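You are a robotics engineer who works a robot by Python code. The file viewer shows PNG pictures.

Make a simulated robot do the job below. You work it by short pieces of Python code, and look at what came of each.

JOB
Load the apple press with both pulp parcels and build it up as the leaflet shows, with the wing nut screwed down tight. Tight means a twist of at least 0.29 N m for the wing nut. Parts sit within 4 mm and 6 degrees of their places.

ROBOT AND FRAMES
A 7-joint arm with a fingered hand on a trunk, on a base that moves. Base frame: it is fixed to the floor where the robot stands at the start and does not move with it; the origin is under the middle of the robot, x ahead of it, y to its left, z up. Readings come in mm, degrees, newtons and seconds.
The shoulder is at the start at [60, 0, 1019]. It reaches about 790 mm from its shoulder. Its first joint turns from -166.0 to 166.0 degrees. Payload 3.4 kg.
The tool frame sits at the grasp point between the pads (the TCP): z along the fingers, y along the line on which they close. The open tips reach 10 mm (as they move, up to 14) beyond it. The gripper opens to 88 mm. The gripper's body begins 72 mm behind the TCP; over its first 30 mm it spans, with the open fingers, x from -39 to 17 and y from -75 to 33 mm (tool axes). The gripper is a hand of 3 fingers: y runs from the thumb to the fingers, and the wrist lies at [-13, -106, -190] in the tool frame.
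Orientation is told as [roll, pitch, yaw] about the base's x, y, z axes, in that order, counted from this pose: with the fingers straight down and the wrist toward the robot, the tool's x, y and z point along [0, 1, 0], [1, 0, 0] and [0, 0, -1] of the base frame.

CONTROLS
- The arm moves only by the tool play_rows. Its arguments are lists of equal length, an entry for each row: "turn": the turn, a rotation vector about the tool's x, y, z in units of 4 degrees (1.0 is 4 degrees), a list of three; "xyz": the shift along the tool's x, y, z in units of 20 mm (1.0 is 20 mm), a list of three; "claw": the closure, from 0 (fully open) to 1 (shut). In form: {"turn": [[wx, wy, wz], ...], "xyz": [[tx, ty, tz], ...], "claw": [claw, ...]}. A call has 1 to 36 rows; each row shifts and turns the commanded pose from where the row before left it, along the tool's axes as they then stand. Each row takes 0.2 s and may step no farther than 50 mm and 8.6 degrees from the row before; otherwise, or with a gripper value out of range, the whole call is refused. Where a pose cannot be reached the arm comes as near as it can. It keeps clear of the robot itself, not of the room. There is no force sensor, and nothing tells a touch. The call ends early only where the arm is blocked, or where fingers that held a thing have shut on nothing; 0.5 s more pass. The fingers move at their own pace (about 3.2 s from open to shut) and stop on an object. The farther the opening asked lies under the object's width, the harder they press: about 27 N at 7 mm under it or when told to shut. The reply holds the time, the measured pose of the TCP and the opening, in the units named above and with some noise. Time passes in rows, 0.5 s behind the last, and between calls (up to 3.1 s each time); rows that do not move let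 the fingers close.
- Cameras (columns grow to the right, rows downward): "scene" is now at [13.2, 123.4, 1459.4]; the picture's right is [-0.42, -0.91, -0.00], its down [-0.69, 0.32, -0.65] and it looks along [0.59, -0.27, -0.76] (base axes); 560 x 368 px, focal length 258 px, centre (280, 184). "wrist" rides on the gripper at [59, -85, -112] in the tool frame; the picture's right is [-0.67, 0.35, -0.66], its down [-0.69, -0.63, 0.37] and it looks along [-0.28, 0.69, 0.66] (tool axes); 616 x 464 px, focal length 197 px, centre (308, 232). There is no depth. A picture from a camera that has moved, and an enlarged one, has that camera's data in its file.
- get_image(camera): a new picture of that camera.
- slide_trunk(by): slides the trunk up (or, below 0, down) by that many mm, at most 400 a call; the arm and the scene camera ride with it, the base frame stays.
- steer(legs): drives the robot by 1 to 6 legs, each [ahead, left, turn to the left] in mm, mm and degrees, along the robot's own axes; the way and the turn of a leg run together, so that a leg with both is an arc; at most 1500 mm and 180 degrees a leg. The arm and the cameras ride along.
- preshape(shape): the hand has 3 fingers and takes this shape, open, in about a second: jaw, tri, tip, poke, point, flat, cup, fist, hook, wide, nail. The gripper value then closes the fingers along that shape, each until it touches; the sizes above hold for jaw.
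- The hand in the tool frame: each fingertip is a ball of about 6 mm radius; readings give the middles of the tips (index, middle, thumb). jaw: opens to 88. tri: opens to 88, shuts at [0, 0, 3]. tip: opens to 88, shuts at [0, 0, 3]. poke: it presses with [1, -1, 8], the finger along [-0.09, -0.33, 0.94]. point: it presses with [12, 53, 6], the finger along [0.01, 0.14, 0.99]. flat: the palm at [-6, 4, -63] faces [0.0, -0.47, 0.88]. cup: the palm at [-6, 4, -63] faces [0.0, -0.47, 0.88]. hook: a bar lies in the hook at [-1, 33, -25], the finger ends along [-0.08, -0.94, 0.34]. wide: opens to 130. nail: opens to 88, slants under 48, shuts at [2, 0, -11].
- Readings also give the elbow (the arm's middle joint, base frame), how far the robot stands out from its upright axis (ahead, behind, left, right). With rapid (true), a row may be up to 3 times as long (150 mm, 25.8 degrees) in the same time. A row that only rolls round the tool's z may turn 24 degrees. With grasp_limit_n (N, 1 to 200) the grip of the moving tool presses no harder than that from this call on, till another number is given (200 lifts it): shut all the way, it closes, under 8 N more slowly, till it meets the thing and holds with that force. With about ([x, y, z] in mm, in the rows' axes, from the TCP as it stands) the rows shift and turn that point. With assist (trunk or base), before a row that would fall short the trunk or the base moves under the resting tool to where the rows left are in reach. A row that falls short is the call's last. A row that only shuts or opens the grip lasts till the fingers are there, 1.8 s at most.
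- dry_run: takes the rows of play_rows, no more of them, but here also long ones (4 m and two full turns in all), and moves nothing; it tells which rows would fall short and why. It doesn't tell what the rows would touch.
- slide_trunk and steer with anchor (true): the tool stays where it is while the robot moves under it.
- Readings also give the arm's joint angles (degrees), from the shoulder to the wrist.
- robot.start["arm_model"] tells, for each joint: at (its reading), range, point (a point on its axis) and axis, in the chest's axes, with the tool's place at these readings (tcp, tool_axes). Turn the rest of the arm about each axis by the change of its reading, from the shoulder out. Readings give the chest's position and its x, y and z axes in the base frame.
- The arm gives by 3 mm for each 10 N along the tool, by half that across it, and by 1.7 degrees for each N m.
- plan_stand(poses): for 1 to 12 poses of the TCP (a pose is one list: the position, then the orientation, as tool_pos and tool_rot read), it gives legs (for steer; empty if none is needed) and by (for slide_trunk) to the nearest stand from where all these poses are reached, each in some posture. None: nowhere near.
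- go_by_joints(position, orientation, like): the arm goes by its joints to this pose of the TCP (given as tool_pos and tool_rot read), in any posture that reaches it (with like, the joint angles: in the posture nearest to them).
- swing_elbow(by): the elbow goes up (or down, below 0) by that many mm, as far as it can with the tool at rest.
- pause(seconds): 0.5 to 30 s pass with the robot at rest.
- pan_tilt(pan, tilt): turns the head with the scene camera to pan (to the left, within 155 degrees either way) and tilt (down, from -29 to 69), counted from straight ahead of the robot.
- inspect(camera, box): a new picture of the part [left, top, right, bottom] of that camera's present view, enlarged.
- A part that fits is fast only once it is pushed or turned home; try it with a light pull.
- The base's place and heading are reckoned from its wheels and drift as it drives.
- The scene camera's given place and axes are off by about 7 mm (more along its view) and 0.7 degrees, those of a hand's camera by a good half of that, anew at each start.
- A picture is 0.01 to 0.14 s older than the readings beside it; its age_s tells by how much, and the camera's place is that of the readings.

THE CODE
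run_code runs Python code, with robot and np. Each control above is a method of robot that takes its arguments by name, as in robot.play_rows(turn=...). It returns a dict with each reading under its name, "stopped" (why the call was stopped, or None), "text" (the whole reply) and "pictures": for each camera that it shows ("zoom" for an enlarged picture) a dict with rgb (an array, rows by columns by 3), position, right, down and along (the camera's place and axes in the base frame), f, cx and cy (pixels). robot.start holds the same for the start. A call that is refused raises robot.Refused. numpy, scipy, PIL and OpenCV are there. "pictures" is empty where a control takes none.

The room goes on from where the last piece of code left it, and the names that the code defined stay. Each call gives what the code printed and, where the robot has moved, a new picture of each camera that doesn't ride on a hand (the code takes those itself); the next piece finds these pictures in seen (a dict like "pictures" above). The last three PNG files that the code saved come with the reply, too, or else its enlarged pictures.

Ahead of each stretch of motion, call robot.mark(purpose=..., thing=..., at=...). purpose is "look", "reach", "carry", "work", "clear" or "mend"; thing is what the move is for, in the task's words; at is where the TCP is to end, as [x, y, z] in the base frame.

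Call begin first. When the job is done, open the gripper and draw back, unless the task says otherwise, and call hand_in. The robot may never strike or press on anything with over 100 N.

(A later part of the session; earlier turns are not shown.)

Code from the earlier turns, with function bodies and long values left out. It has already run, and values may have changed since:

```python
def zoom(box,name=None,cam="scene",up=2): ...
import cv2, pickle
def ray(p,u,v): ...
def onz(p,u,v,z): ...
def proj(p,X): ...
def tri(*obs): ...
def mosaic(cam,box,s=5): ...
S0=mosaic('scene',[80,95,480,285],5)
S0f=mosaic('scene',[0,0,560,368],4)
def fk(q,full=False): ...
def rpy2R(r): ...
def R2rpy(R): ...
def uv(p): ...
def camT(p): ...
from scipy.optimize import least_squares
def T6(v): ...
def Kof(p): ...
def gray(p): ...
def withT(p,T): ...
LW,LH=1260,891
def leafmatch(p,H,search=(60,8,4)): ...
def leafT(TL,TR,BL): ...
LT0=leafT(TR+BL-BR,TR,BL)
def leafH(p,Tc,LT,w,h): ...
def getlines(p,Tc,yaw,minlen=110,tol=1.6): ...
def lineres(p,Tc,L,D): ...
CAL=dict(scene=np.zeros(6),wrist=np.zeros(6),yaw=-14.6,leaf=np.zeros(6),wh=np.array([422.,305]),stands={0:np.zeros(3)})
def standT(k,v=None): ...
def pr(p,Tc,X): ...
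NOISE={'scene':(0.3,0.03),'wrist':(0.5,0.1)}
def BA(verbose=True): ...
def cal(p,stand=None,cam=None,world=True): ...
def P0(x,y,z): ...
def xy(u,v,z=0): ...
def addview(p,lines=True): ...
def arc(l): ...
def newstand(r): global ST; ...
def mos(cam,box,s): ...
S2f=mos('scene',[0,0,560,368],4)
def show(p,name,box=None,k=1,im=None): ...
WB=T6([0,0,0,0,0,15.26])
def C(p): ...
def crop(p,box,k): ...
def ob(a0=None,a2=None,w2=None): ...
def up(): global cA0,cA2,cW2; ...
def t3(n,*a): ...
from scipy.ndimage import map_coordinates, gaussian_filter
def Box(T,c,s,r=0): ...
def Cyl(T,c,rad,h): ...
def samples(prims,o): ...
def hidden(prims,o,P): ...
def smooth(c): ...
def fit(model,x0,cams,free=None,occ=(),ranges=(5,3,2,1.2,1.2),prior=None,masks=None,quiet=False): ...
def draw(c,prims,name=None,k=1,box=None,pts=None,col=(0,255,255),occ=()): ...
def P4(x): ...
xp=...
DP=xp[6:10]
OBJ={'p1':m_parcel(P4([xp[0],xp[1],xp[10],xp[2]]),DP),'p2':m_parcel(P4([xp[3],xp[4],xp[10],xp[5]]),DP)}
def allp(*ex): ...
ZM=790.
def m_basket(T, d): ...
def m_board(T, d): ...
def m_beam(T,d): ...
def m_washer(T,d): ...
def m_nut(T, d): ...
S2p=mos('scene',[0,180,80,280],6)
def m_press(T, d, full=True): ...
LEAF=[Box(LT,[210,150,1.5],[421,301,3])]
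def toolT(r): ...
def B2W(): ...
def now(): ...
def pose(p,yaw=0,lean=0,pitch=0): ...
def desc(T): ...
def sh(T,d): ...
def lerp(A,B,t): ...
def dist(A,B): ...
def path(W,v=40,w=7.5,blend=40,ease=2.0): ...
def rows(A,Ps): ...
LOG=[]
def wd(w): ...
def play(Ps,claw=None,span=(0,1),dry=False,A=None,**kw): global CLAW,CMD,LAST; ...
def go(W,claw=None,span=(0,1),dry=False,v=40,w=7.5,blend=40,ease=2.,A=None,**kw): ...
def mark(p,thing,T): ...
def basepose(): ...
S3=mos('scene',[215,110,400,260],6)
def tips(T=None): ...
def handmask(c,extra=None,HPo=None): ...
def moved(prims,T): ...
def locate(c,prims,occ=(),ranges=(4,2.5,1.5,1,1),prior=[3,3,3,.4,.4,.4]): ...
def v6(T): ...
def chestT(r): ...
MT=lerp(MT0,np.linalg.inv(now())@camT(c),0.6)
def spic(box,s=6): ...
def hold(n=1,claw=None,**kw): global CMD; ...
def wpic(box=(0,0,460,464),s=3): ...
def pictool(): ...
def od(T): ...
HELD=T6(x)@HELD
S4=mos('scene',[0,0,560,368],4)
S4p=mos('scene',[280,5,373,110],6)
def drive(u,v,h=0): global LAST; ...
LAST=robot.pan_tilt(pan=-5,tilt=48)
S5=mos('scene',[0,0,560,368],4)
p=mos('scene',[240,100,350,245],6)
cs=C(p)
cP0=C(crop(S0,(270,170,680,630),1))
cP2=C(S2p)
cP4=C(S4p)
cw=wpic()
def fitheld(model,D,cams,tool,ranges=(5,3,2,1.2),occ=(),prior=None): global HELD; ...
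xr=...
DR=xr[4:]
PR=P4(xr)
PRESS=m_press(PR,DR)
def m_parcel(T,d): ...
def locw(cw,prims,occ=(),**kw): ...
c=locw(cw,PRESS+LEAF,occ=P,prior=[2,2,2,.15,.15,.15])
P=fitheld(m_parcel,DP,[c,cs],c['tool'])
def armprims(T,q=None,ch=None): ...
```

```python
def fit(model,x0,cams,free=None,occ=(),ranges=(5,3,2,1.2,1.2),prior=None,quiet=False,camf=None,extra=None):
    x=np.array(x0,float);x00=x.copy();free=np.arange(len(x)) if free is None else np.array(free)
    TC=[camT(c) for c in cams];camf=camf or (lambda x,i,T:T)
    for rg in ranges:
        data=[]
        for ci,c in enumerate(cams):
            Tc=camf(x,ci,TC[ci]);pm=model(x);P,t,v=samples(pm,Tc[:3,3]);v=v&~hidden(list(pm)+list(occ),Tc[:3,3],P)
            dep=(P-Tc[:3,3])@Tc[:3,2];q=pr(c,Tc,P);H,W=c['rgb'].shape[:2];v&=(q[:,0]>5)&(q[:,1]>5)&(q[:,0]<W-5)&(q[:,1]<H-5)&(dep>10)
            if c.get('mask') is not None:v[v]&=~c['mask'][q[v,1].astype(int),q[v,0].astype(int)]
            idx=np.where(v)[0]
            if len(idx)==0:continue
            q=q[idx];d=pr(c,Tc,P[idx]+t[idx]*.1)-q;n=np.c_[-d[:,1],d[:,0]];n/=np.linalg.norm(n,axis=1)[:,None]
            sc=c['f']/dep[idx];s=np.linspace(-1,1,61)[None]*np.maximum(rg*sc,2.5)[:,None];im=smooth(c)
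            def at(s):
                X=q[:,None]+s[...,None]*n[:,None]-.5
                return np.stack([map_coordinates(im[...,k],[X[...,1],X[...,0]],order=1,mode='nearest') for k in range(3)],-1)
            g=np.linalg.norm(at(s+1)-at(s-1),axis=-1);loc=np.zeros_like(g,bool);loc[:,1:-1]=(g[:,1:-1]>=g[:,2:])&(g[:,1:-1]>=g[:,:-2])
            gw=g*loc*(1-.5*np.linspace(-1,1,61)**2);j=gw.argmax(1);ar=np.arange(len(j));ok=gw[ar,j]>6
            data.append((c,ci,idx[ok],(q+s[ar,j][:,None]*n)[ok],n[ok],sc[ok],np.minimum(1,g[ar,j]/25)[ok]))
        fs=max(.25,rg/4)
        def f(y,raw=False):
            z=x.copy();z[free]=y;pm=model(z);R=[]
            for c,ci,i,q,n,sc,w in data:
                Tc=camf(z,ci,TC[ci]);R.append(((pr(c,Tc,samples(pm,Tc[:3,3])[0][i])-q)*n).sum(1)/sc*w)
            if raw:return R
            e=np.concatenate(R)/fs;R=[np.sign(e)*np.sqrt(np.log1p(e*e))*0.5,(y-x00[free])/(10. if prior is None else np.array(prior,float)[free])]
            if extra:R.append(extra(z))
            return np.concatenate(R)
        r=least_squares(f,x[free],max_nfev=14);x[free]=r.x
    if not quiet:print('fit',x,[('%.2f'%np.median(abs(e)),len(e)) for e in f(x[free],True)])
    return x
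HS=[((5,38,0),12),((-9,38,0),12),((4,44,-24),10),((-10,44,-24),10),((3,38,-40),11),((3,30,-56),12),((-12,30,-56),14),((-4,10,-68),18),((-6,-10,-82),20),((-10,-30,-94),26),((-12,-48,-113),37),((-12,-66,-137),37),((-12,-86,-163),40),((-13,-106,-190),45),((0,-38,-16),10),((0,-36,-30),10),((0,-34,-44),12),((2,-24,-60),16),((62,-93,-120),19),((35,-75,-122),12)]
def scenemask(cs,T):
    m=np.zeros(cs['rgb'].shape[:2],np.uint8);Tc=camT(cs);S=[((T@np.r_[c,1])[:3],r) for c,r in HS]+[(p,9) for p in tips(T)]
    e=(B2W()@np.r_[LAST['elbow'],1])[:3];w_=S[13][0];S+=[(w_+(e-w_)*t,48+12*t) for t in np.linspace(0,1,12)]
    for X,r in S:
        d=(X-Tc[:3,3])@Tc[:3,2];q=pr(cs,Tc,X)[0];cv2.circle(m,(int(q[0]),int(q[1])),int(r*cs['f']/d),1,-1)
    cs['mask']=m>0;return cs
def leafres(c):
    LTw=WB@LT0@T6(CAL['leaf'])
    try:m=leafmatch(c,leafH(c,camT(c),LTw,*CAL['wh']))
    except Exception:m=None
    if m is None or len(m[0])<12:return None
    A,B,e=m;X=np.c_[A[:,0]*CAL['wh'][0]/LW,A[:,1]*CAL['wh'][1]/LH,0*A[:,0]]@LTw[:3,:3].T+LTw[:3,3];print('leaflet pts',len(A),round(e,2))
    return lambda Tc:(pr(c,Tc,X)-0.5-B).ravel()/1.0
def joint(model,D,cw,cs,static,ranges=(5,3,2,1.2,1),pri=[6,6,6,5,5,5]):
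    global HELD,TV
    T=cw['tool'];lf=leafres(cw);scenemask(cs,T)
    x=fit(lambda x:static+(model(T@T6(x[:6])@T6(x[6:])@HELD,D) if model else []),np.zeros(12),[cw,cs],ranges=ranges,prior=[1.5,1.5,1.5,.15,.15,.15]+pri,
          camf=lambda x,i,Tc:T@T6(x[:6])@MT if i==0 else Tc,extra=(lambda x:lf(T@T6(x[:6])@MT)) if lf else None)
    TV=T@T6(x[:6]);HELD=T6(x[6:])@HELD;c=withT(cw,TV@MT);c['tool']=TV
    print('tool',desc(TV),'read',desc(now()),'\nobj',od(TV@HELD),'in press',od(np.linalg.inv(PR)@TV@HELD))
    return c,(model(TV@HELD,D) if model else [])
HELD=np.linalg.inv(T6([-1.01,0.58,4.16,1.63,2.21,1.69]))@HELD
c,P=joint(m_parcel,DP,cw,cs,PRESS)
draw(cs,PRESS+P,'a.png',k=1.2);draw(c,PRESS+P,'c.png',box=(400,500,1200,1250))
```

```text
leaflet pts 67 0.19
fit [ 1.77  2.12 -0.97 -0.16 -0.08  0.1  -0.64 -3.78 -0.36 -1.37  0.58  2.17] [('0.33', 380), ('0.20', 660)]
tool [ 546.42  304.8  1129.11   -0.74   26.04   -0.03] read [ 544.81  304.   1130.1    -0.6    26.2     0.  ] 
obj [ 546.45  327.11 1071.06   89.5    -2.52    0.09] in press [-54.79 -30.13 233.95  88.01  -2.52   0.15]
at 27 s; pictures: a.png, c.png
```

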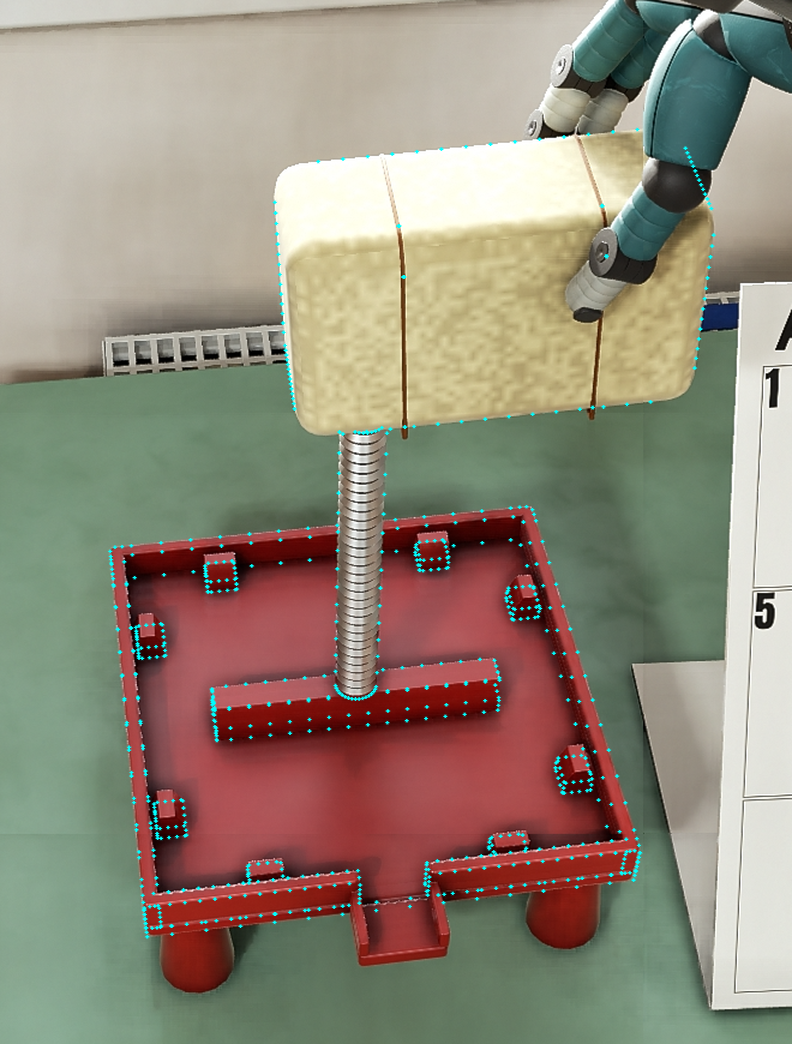

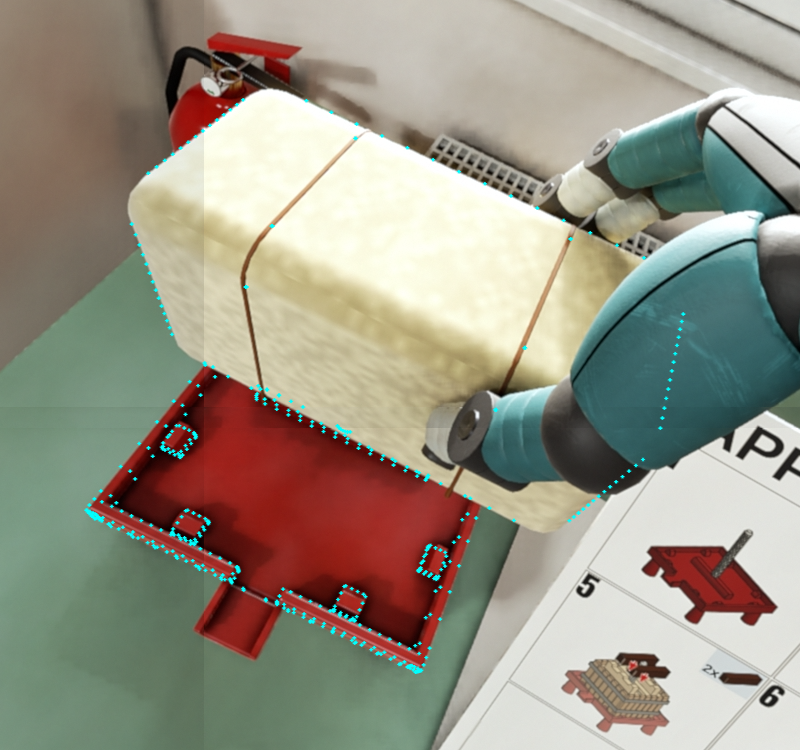

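```python
_hid=hidden
def hidden(prims,o,P): return _hid([p for p in prims if not(p[0]=='b' and p[2].min()<.35)],o,P)
def tgt(x,y,z,yaw,rx=0,ry=0): return PR@T6([x,y,z,rx,ry,0])@T6([0,0,0,0,0,yaw])@np.linalg.inv(HELD)
def sdist(prims,X):
    best=np.full(len(X),1e9)
    for k,T,a,b in prims:
        L=(X-T[:3,3])@T[:3,:3]
        q=abs(L)-a if k=='b' else np.c_[np.hypot(L[:,0],L[:,1])-a,abs(L[:,2])-b]
        best=np.minimum(best,np.linalg.norm(np.maximum(q,0),axis=1)+np.minimum(q.max(1),0))
    return best
def handS(w):
    h=w/2+6
    return [((5,h,3),6.3),((-9,h,3),6.3),((0,-h,3),7),((4,h+9,-3),6.5),((-10,h+9,-3),6.5),((4,36+w*.13,-24),7.5),((-12,38+w*.13,-24),7.5),((3,31+w*.07,-42),8),((-12,33+w*.07,-42),8),((3,26,-62),10),((-14,28,-62),10),
            ((0,-22-w*.29,-15),8.5),((0,-29-w*.14,-29),8.5),((0,-35,-43),10),((2,-24,-60),15)]+HS[7:14]+HS[18:]
def clear(Ts,w,**groups):
    S=handS(w);Cc=np.array([c for c,r in S]);rr=np.array([r for c,r in S])
    for n,g in groups.items():
        d=np.array([sdist(g,Cc@T[:3,:3].T+T[:3,3])-rr for T in Ts]);i,j=np.unravel_index(d.argmin(),d.shape);print('  clear',n,'%.1f'%d.min(),'row',i,S[j][0])
Wp=[tgt(-50,-6,170,90),tgt(-44,-3,24,90)]
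print(desc(tgt(-39,0,0,90)))
clear(path([TV]+Wp,v=10),53,press=PRESS,leaf=LEAF);clear([tgt(-39,0,0,90)],66,press=PRESS,leaf=LEAF);clear([tgt(39,0,0,90)],66,press=PRESS,leaf=LEAF)
go(Wp,A=TV,dry=True,v=28)
mark('carry','first pulp parcel',tgt(-39,0,0,90))
go(Wp,A=TV,v=28,ease=3)
PBOX=(243,135,345,245)
cw=wpic();cs=spic(PBOX);c,P=joint(m_parcel,DP,cw,cs,PRESS)
draw(cs,PRESS+P,'a.png',k=1.5);draw(c,PRESS+P,'c.png',box=(300,300,1300,1250))
```

```text
[562.2  332.81 894.12   1.28  28.56   0.03]
  clear press 9.7 row 23 (5, 32.5, 3)
  clear leaf 52.4 row 23 (-10, -30, -94)
  clear press 4.0 row 0 (5, 39.0, 3)
  clear leaf 40.8 row 0 (-12, -48, -113)
  clear press 7.3 row 0 (0, -39.0, 3)
  clear leaf 7.4 row 0 (-12, -66, -137)
10 rows: every row is in reach
fingertips at the last pose, as now bent (base frame): [[648.0, 176.0, 918.0], [645.0, 163.0, 911.0], [590.0, 184.0, 916.0]]
11 rows t 30.1 at [557.19 327.24 918.5    1.4   28.4    0.  ] err [-0.1  -2.44  0.38] 0.22 w 39.8 q [-10.6, 12.9, -22.6, 121.1, 76.0, 35.9, -63.3]
fit [ 0.88 -0.17 -0.24  0.05  0.04  0.05  0.45  0.24  1.01 -0.91 -0.78  0.47] [('0.21', 445), ('0.21', 637)]
tool [555.78 328.95 918.03   1.19  28.44  -0.36] read [557.19 327.24 918.5    1.4   28.4    0.  ] 
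obj [555.81 353.78 859.96  90.74  -0.9   -0.24] in press [-44.74  -3.72  22.85  89.26  -0.9   -0.22]
at 30 s; pictures: scene, a.png, c.png
```

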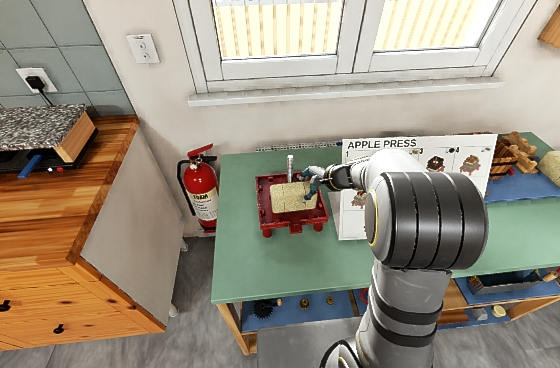

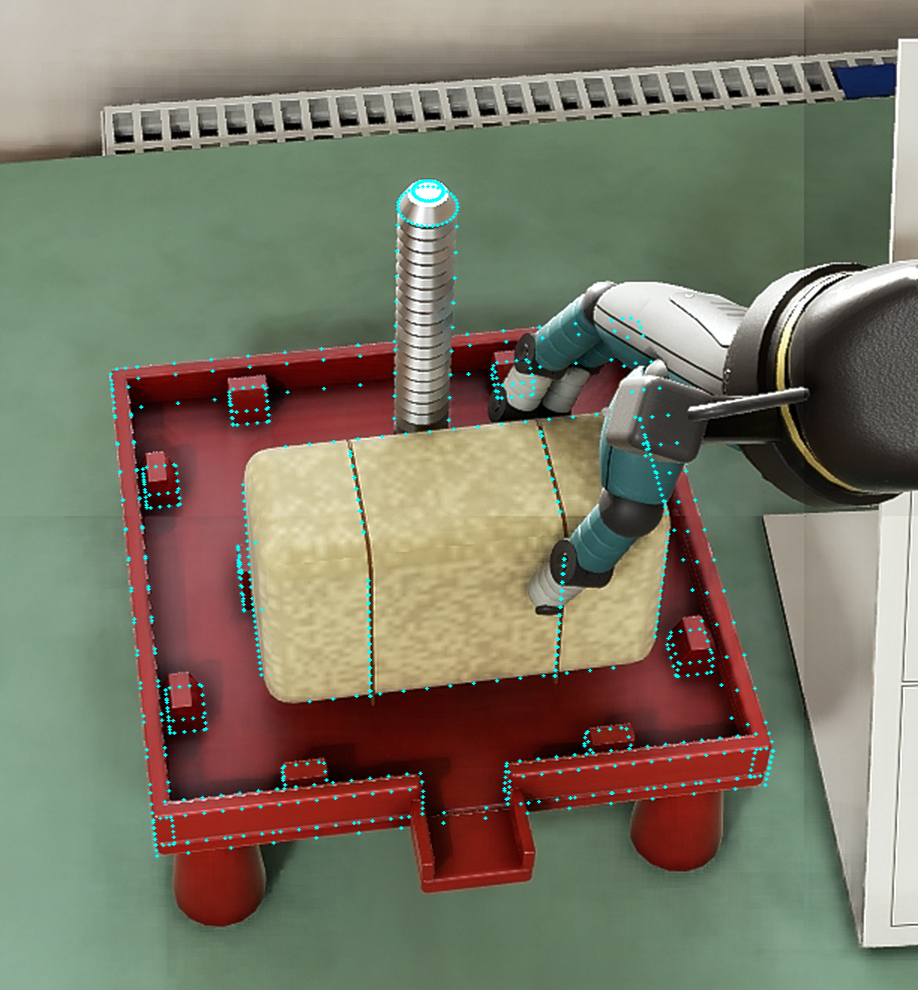

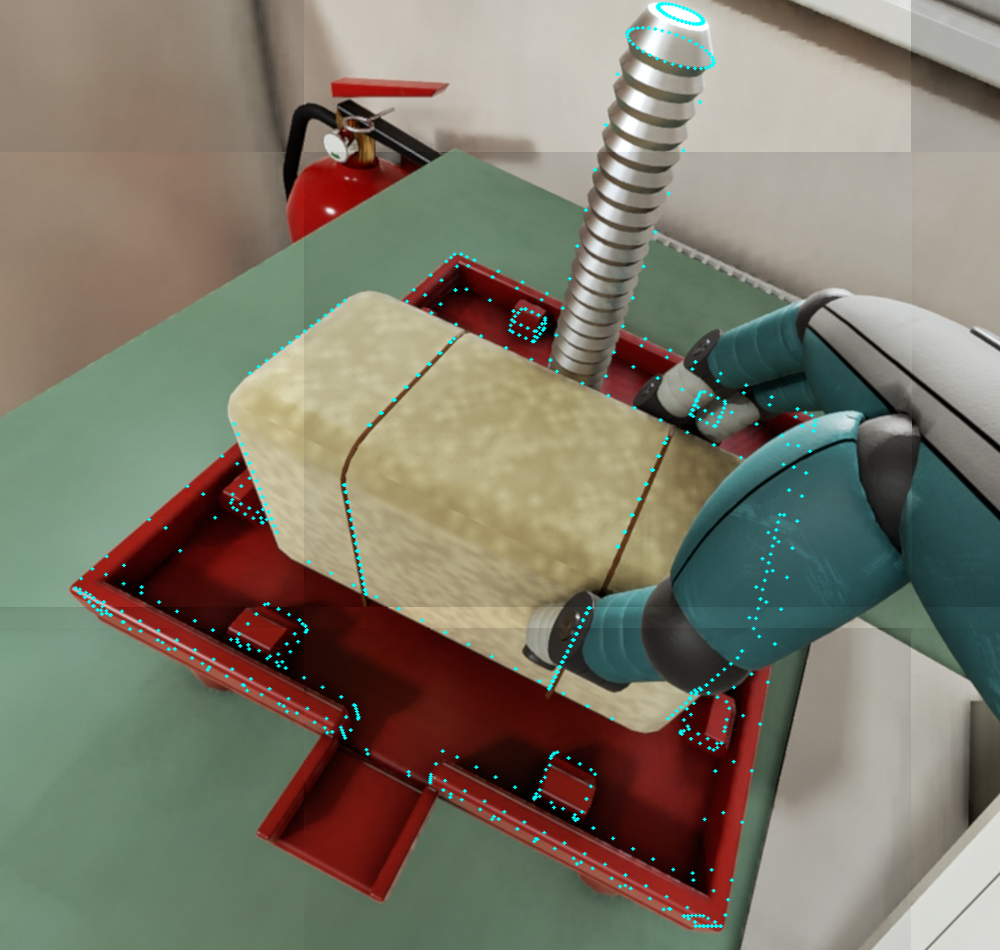

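```python
go([tgt(-38.7,0,10,90),tgt(-38.7,0,-0.3,90)],A=TV,v=7,blend=5)
cw=wpic();cs=spic(PBOX);c,P=joint(m_parcel,DP,cw,cs,PRESS)
draw(cs,PRESS+P,'a.png',k=1.2)
```

```text
6 rows t 31.6 at [564.57 332.19 896.6    2.    29.6   -0.  ] err [2.27 0.26 2.12] 0.61 w 39.7 q [-8.9, 18.0, -21.0, 120.1, 83.0, 37.2, -70.0]
fit [ 2.41  0.92 -1.79 -0.11 -0.05  0.1  -0.4   0.34 -0.36  0.94 -0.63 -1.34] [('0.16', 496), ('0.22', 635)]
tool [562.47 332.62 896.36   1.92  29.55  -0.01] read [564.57 332.19 896.6    2.    29.6   -0.  ] 
obj [562.03 357.42 838.61  92.92  -0.4   -0.39] in press [-38.43  -0.24   1.51  91.44  -0.41  -0.38]
at 32 s; pictures: scene, a.png
```

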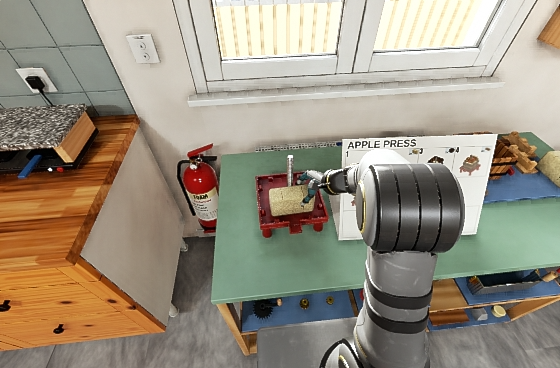

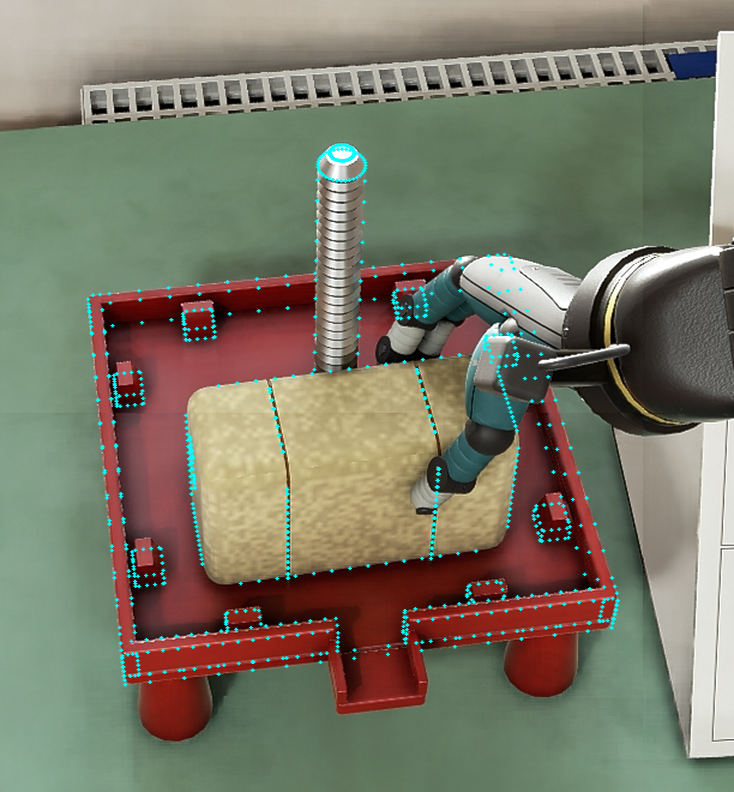

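```python
mark('clear','first pulp parcel',pose([540,300,1100]))
T1=tgt(-38.5,-0.1,0.7,90.8)
play([T1,T1],[1,wd(70)],A=TV)
Wp=[sh(T1,[-2,-12,40]),sh(T1,[-12,-22,140]),pose([530,295,1100],-15,15)]
clear(path([T1]+Wp,v=5),70,press=PRESS,leaf=LEAF,par=P[:1])
go(Wp,A=T1,v=[22,36,36],blend=[20,40],claw=wd(78),span=(.4,1))
cs=spic(PBOX);cw=wpic()
def fit4(model,D,T,cams,occ=(),free=(0,1,5),ranges=(3,2,1.2,1)):
    x=fit(lambda x:model(T@T6(x),D),np.zeros(6),cams,free=list(free),occ=occ,ranges=ranges);T=T@T6(x);print(od(T),'in press',od(np.linalg.inv(PR)@T));return T
c,_=joint(None,None,cw,cs,PRESS+P)
TP1=fit4(m_parcel,DP,PR@T6([-38.5,0,.8,0,0,90.5]),[cs,c],occ=PRESS,free=(0,1,2,5))
OBJ['p1']=m_parcel(TP1,DP);draw(cs,PRESS+OBJ['p1'],'a.png',k=1.5)
for ln in (14,18,22):
  for s in (21,25):
    T=pose((PR@np.r_[38.5,-s,58,1])[:3],1.5,ln);print(ln,s);clear([T],53,press=PRESS,leaf=LEAF,p1=OBJ['p1'][:1]);clear([T],64,press=PRESS,p1=OBJ['p1'][:1])
```

```text
2 rows t 33.1 at [563.69 330.82 895.4    1.27  30.1   -0.46] err [ 1.18 -1.54  0.03] 0.26 w 71.3 q [-8.8, 18.3, -20.9, 120.0, 83.2, 37.4, -69.5]
  clear press 5.0 row 0 (5, 41.0, 3)
  clear leaf 38.8 row 0 (-12, -48, -113)
  clear par 5.8 row 6 (-9, 41.0, 3)
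10 rows t 36.5 at [ 532.03  294.84 1098.3   -14.85   14.9    -0.21] err [ 2.03 -0.16 -1.7 ] 0.30 w 78.0 q [-9.3, -12.0, -12.1, 108.6, 3.9, 44.2, 13.9]
leaflet pts 84 0.21
fit [ 1.46  1.65 -0.78 -0.2  -0.03  0.01  0.    0.    0.    0.    0.    0.  ] [('0.39', 787), ('0.26', 753)]
tool [ 531.91  296.1  1097.49  -14.87   14.89   -0.05] read [ 532.03  294.84 1098.3   -14.85   14.9    -0.21] 
obj [ 534.66  305.07 1035.35   75.73  -14.64    3.61] in press [-67.15 -51.86 198.24  74.21 -14.54   4.  ]
fit [ 0.31 -0.87 -0.57  0.    0.    0.77] [('0.18', 234), ('0.14', 234)]
[562.82 358.   837.33  92.75   0.     0.  ] in press [-37.63   0.32   0.23  91.27   0.     0.  ]
14 21
  clear press 5.2 row 0 (0, -32.5, 3)
  clear leaf 43.4 row 0 (-12, -66, -137)
  clear p1 3.0 row 0 (0, -37.37, -15)
  clear press 4.4 row 0 (0, -38.0, 3)
  clear p1 -0.1 row 0 (0, -40.56, -15)
14 25
  clear press 9.1 row 0 (0, -32.5, 3)
  clear leaf 39.7 row 0 (-12, -66, -137)
  clear p1 3.0 row 0 (0, -37.37, -15)
  clear press 8.4 row 0 (0, -38.0, 3)
  clear p1 -0.2 row 0 (0, -40.56, -15)
18 21
  clear press 5.0 row 0 (0, -32.5, 3)
  clear leaf 34.3 row 0 (-12, -66, -137)
  clear p1 3.0 row 0 (0, -37.37, -15)
  clear press 4.2 row 0 (0, -38.0, 3)
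  clear p1 -0.2 row 0 (0, -40.56, -15)
18 25
  clear press 8.9 row 0 (0, -32.5, 3)
  clear leaf 30.6 row 0 (-12, -66, -137)
  clear p1 2.9 row 0 (0, -37.37, -15)
  clear press 8.2 row 0 (0, -38.0, 3)
  clear p1 -0.3 row 0 (0, -40.56, -15)
22 21
  clear press 4.9 row 0 (0, -32.5, 3)
  clear leaf 25.3 row 0 (-12, -66, -137)
  clear p1 3.0 row 0 (0, -37.37, -15)
  clear press 4.0 row 0 (0, -38.0, 3)
  clear p1 -0.2 row 0 (0, -40.56, -15)
22 25
  clear press 8.7 row 0 (0, -32.5, 3)
  clear leaf 21.6 row 0 (-12, -66, -137)
  clear p1 2.9 row 0 (0, -37.37, -15)
  clear press 8.0 row 0 (0, -38.0, 3)
  clear p1 -0.3 row 0 (0, -40.56, -15)
at 37 s; pictures: scene, a.png
```

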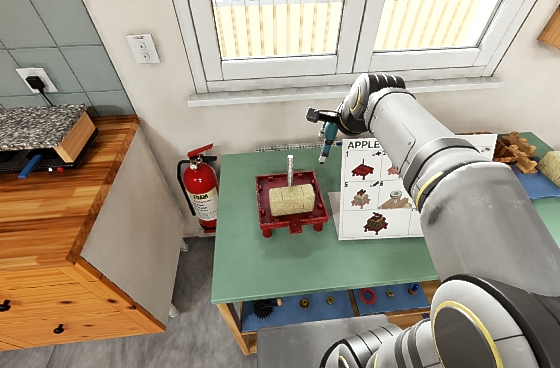

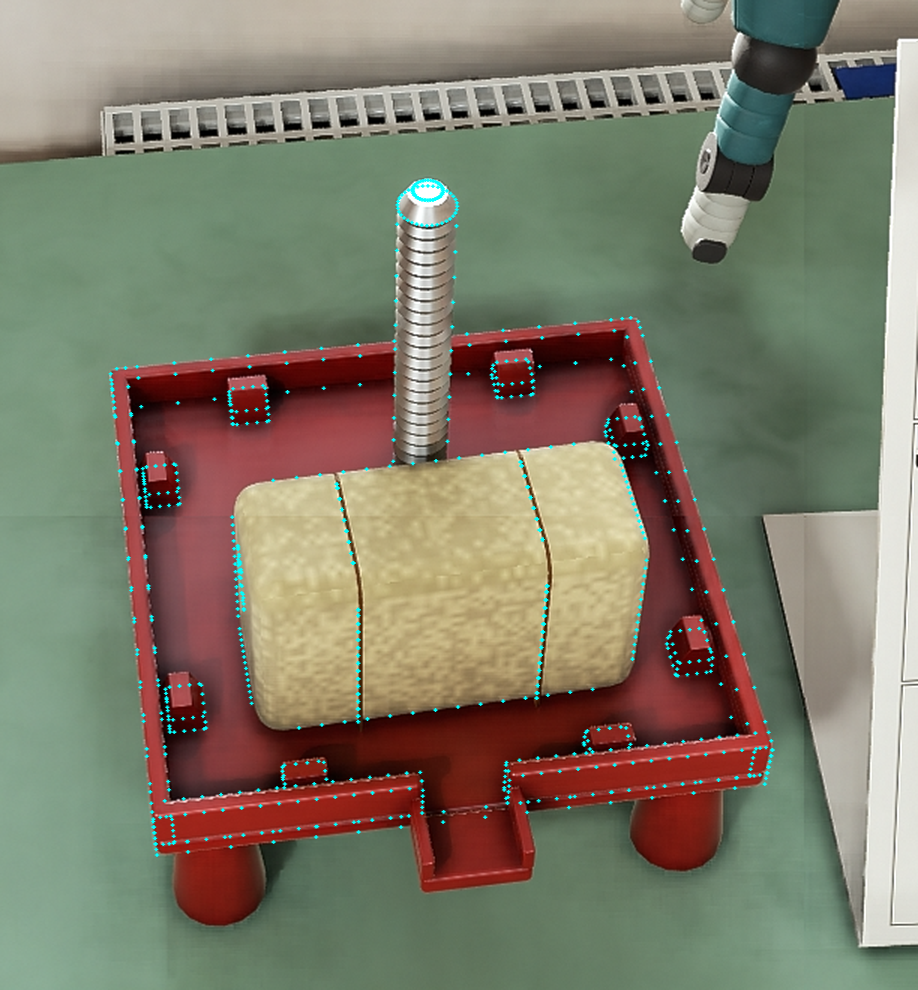

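```python
DN6=np.zeros(6)
def localize(box,static,s=4):
    global DN6
    p=mos('scene',list(box),s);c=scenemask(C(p),now());lf=leafres(c);s0_=CAL['stands'][ST].copy();base=camT(p)@T6(CAL['scene'])
    cf_=lambda x,i=0,T=None:WB@standT(ST,s0_+x[:3])@base@T6(x[3:])
    pri=np.array([30,30,3,.5,.5,.5,.04,.04,.04]);x=np.zeros(9)
    if lf:x=least_squares(lambda x:np.r_[lf(cf_(x))*2,x/pri],x).x
    x1=x.copy()
    x=fit(lambda x:static,np.zeros(9),[c],ranges=(1.5,1) if lf else (10,6,4,2,1.2,1),prior=pri*5,camf=lambda x,i,T:cf_(x+x1),extra=lambda x:np.r_[(x+x1)/pri,lf(cf_(x+x1))*2 if lf else 0],quiet=False)+x1
    CAL['stands'][ST]=s0_+x[:3];DN6=x[3:];print('stand',x,basepose());p['dn']=DN6;return C(p)
def spic(box,s=6):
    p=mos('scene',list(box),s);p['dn']=DN6;return C(p)
O2=P4([xp[3],xp[4],ZM,xp[5]]);OBJ['p2']=m_parcel(O2,DP)
G2=pose((O2@np.r_[-22,0,60,1])[:3],-90+xp[5],12)
mark('reach','second pulp parcel',G2)
drive(61,-450)
cs=localize((20,130,400,290),allp('p1'))
Wp=[sh(G2,[-12,15,130]),sh(G2,[0,0,45])]
go(Wp,dry=True)
draw(cs,allp('p1'),'a.png')
```

```text
leg [   0.86 -741.44    0.4 ] None t 40.4 [  62.51 -448.37   -0.5 ] [527.0, 270.0, 268.0, 281.0] w 78.0
leaflet pts 158 0.05
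fit [ 0.31 -0.31  0.02  0.    0.07  0.08 -0.01 -0.01  0.01] [('0.34', 2353)]
stand [-3.9   4.8   0.02  0.    0.12  0.13 -0.02 -0.01  0.01] [  57.49 -444.76   -0.48]
14 rows: every row is in reach
fingertips at the last pose, as now bent (base frame): [[430.0, -796.0, 893.0], [417.0, -793.0, 891.0], [449.0, -708.0, 894.0]]
at 40 s; pictures: scene, a.png
```

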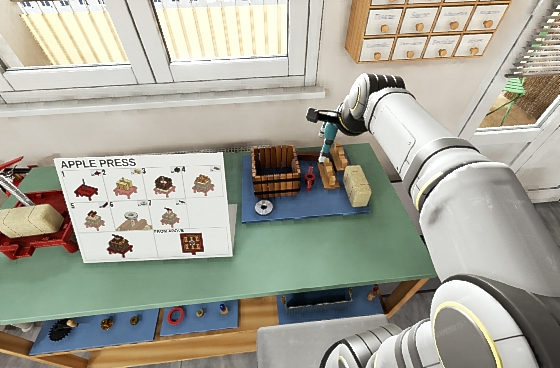

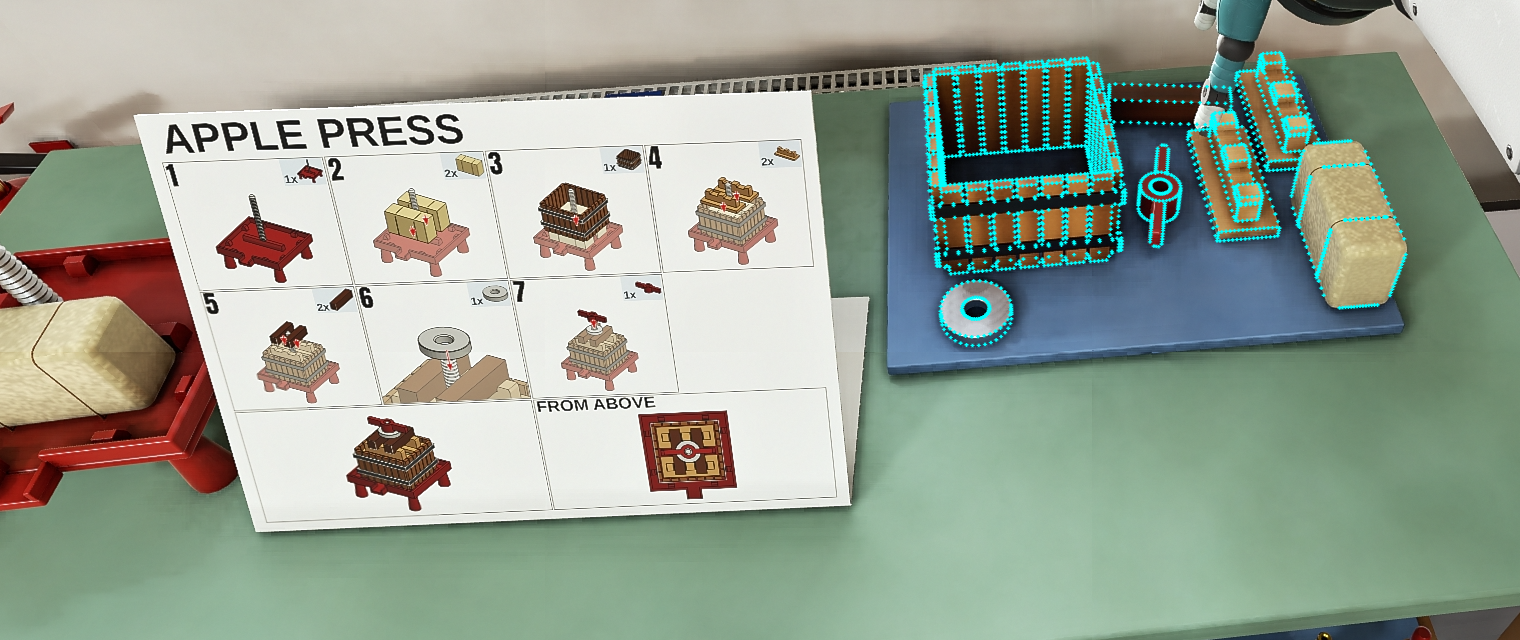

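```python
def best(): return lerp(now(),pictool(),0.5)
A=best();Wp=[sh(G2,[-12,15,130]),sh(G2,[0,0,50]),G2]
clear(path([A]+Wp,v=5),76,parts=allp('p1','p2'),p2=OBJ['p2'][:1],leaf=LEAF)
go(Wp,A=A,v=[42,30,16],blend=[50,20],claw=wd(76))
cw=wpic((0,0,616,464));cs=spic((235,130,385,230),5)
c,_=joint(None,None,cw,cs,allp('p1'))
draw(c,allp('p1'),'a.png',k=.7)
```

```text
clear parts 53.0 row 68 (0, -44.0, 3)
  clear p2 8.9 row 68 (0, -44.04, -15)
  clear leaf 244.2 row 22 (62, -93, -120)
18 rows t 45.3 at [ 611.3  -610.12  851.7   -90.76   12.1     0.1 ] err [0.71 1.07 1.7 ] 0.19 w 76.2 q [-1.8, 38.1, -11.0, 91.7, -43.7, 44.3, 118.7]
fit [ 3.09  1.59  0.81 -0.07  0.07  0.1   0.    0.    0.    0.    0.    0.  ] [('0.15', 487), ('0.28', 1764)]
tool [ 612.94 -609.97  850.12  -90.94   12.11   -0.2 ] read [ 611.3  -610.12  851.7   -90.76   12.1     0.1 ] 
obj [ 619.29 -610.26  787.6     0.21    0.08   17.85] in press [  -6.22 -969.07  -49.51   -1.2     0.53   17.85]
at 45 s; pictures: scene, a.png
```

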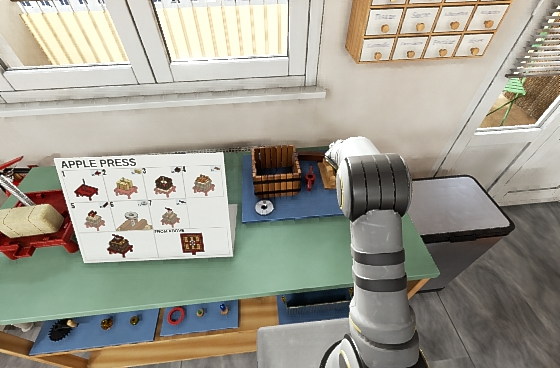

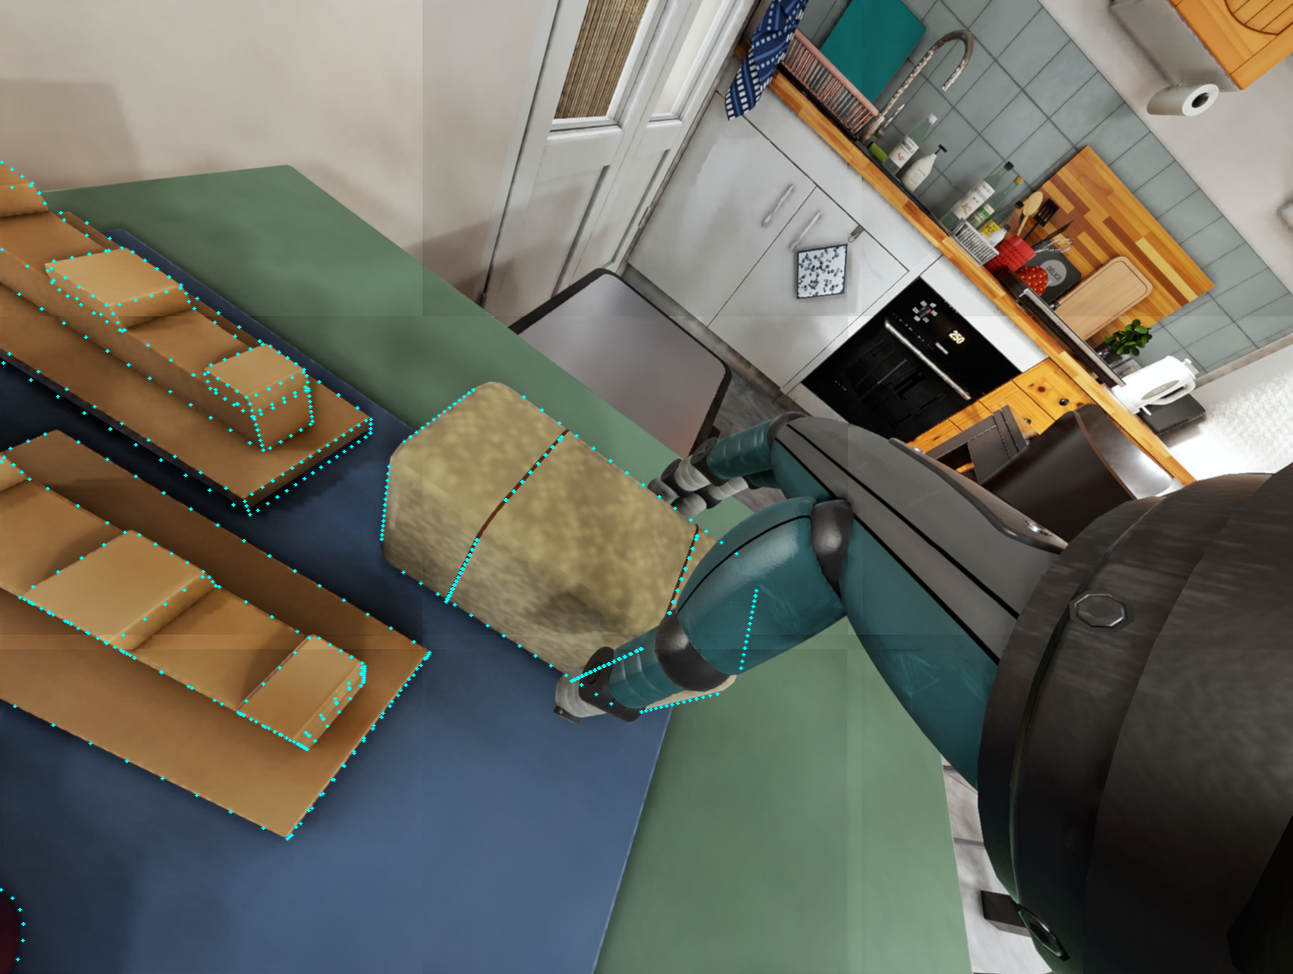

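```python
WBI=T6([1.9,1.2,-.6,-.1,0,.07])
def wpic(box=(0,0,460,464),s=3):
    p=mos('wrist',list(box),s);T=camT(C(p))@np.linalg.inv(MT)@WBI;c=handmask(withT(p,T@MT));c['tool']=T;return c
def pictool():
    p=robot.get_image(camera='wrist')['pictures']['wrist'];p['cam']='wrist';p['stand']=ST;return camT(C(p))@np.linalg.inv(MT)@WBI
G2=sh(G2,[-.5,0,0])
play([G2,G2],[wd(70),1],A=TV);HELD=np.linalg.inv(G2)@O2
mark('carry','second pulp parcel',tgt(38.5,0,0,90))
go([sh(G2,[0,0,50]),pose([590,-580,990],-65,15),pose([560,-440,1130],0,18)],A=G2,v=[14,30,32],w=6.5,blend=[25,60],ease=3)
cw=wpic();cs=spic((235,90,385,200),4)
c,P=joint(m_parcel,DP,cw,cs,allp('p1','p2'),ranges=(10,6,4,2,1.2,1))
draw(c,P,'a.png',k=.7)
```

```text
2 rows t 47.4 at [ 609.19 -611.92  851.3   -90.38   12.1    -0.  ] err [-0.9  -0.73  1.3 ] 0.29 w 40.6 q [-1.8, 37.4, -11.3, 93.0, -44.1, 43.3, 118.8]
21 rows t 51.9 at [ 557.57 -439.49 1130.9     0.19   17.6    -0.1 ] err [-2.43  0.51  0.9 ] 0.47 w 40.4 q [6.3, -0.7, -3.6, 91.9, 24.8, 55.7, -12.7]
leaflet pts 18 0.12
fit [-1.15  0.14 -0.15 -0.03 -0.02  0.06  0.01  0.57  0.46 -0.18 -8.74 -0.02] [('0.19', 238), ('0.34', 2087)]
tool [ 558.46 -439.27 1130.04   -0.     17.57   -0.1 ] read [ 557.57 -439.49 1130.9     0.19   17.6    -0.1 ] 
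obj [ 559.1  -419.97 1068.45   90.01   -3.17   -0.08] in press [ -61.47 -777.29  231.35   88.53   -3.17   -0.  ]
at 52 s; pictures: scene, a.png
```

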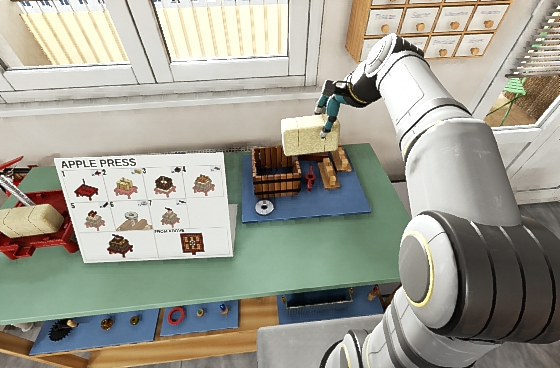

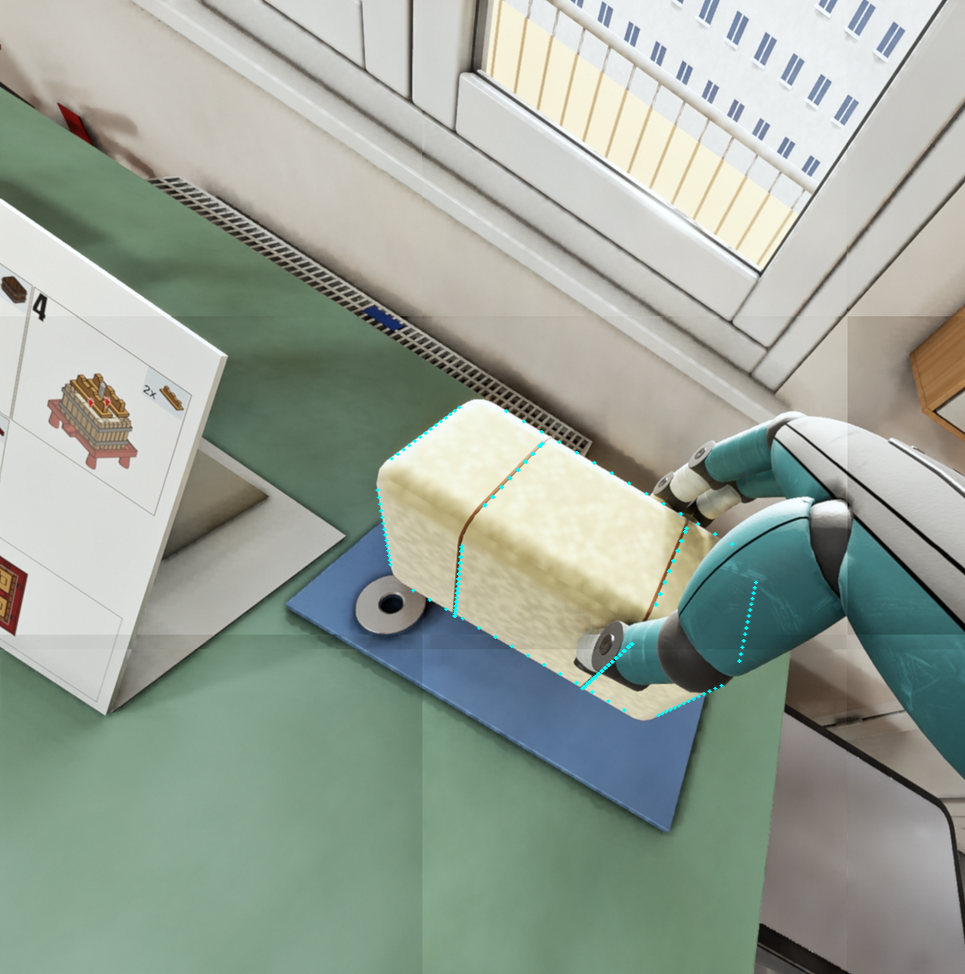

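```python
drive(59,300)
cs=localize((235,125,500,250),PRESS+OBJ['p1']+m_parcel(now()@HELD,DP)[:0])
cw=wpic();cs=spic((235,95,350,245));c,P=joint(m_parcel,DP,cw,cs,PRESS+OBJ['p1'])
def objclear(Ts,prims,**groups):
    X=np.concatenate([samples([p],np.array([1e3,1e3,1e3]))[0] if p[0]=='c' else (np.array([[i,j,k] for i in np.linspace(-1,1,9) for j in np.linspace(-1,1,9) for k in np.linspace(-1,1,5) if max(abs(i),abs(j),abs(k))==1])*p[2])@p[1][:3,:3].T+p[1][:3,3] for p in prims])
    for n,g in groups.items():
        d=np.array([sdist(g,X@T[:3,:3].T+T[:3,3]).min() for T in Ts]);print('  obj clear',n,'%.1f'%d.min(),'row',d.argmin(),'of',len(d))
Wp=[tgt(50,-4,225,90),tgt(49,-4,120,90),tgt(44,-3,24,90)]
Ps=path([TV]+Wp,v=6,blend=40)
clear(Ps,53,press=PRESS,leaf=LEAF,p1=OBJ['p1'][:1]);objclear(Ps,m_parcel(HELD,DP)[:1],press=PRESS,leaf=LEAF);clear([tgt(38.5,0,0,90)],60,press=PRESS,leaf=LEAF,p1=OBJ['p1'][:1])
go(Wp,A=TV,dry=True,v=28);draw(cs,PRESS+P+OBJ['p1'],'a.png')
```

```text
leg [ -1.61 744.35   0.48] None t 55.9 [ 61.23 305.14  -0.38] [559.0, 272.0, 281.0, 274.0] w 40.3
leaflet pts 65 0.04
fit [-0.11 -0.27  0.02  0.    0.    0.   -0.   -0.    0.  ] [('0.36', 811)]
stand [-1.09 -3.66  0.    0.    0.08  0.08  0.01 -0.    0.  ] [ 61.14 301.32  -0.38]
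leaflet pts 87 0.17
fit [ 0.24  0.58 -0.37 -0.02 -0.06  0.02 -0.06  0.    0.21 -0.26 -0.75  0.02] [('0.19', 684), ('0.20', 919)]
tool [ 562.24  306.64 1130.15    0.26   17.6    -0.02] read [ 562.15  305.82 1130.9     0.29   17.7    -0.1 ] 
obj [ 563.2   325.17 1068.11   90.15   -3.89   -0.41] in press [-38.1  -32.51 231.    88.66  -3.9   -0.31]
  clear press 11.1 row 48 (0, -32.5, 3)
  clear leaf 26.7 row 48 (-12, -66, -137)
  clear p1 15.3 row 48 (0, -32.5, 3)
  obj clear press 8.7 row 48 of 49
  obj clear leaf 58.8 row 2 of 49
  clear press 5.9 row 0 (0, -36.0, 3)
  clear leaf 25.3 row 0 (-12, -66, -137)
  clear p1 0.5 row 0 (0, -39.4, -15)
12 rows: every row is in reach
fingertips at the last pose, as now bent (base frame): [[740.0, 156.0, 920.0], [737.0, 143.0, 915.0], [682.0, 166.0, 919.0]]
at 56 s; pictures: scene, a.png
```

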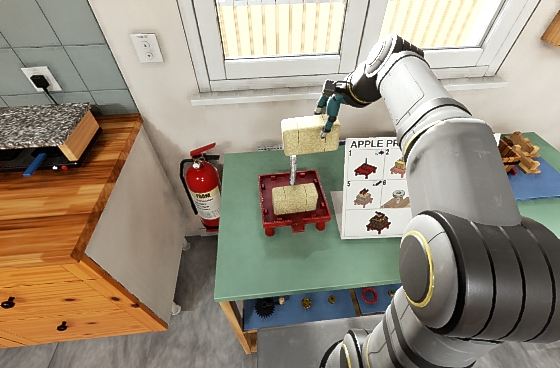

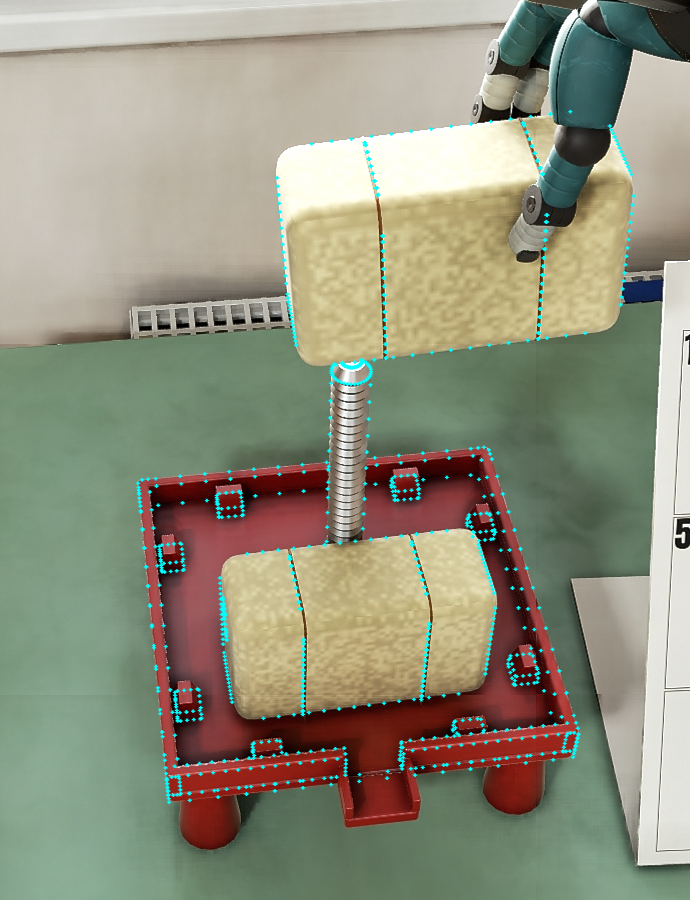

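```python
mark('carry','second pulp parcel',tgt(38.5,0,0,90))
go(Wp,A=TV,v=26,ease=3)
cw=wpic();cs=spic(PBOX);c,P=joint(m_parcel,DP,cw,cs,PRESS+OBJ['p1'])
draw(cs,PRESS+P+OBJ['p1'],'a.png',k=1.3);draw(c,PRESS+P+OBJ['p1'],'c.png',box=(200,300,1380,1350))
```

```text
14 rows t 59.1 at [644.56 334.87 921.5    1.6   21.5   -0.32] err [ 0.03  0.77 -0.25] 0.15 w 39.8 q [11.9, 26.6, 7.3, 97.1, 44.5, 27.7, -35.9]
fit [-1.17  0.86  1.11 -0.04 -0.02  0.15  1.26  1.04  0.14  1.38 -0.96  0.98] [('0.14', 392), ('0.21', 799)]
tool [645.22 335.13 920.44   1.37  21.58  -0.36] read [644.56 334.87 921.5    1.6   21.5   -0.32] 
obj [644.77 358.11 859.79  90.95  -0.92   1.55] in press [44.29 -1.69 22.68 89.47 -0.87  1.57]
at 59 s; pictures: scene, a.png, c.png
```

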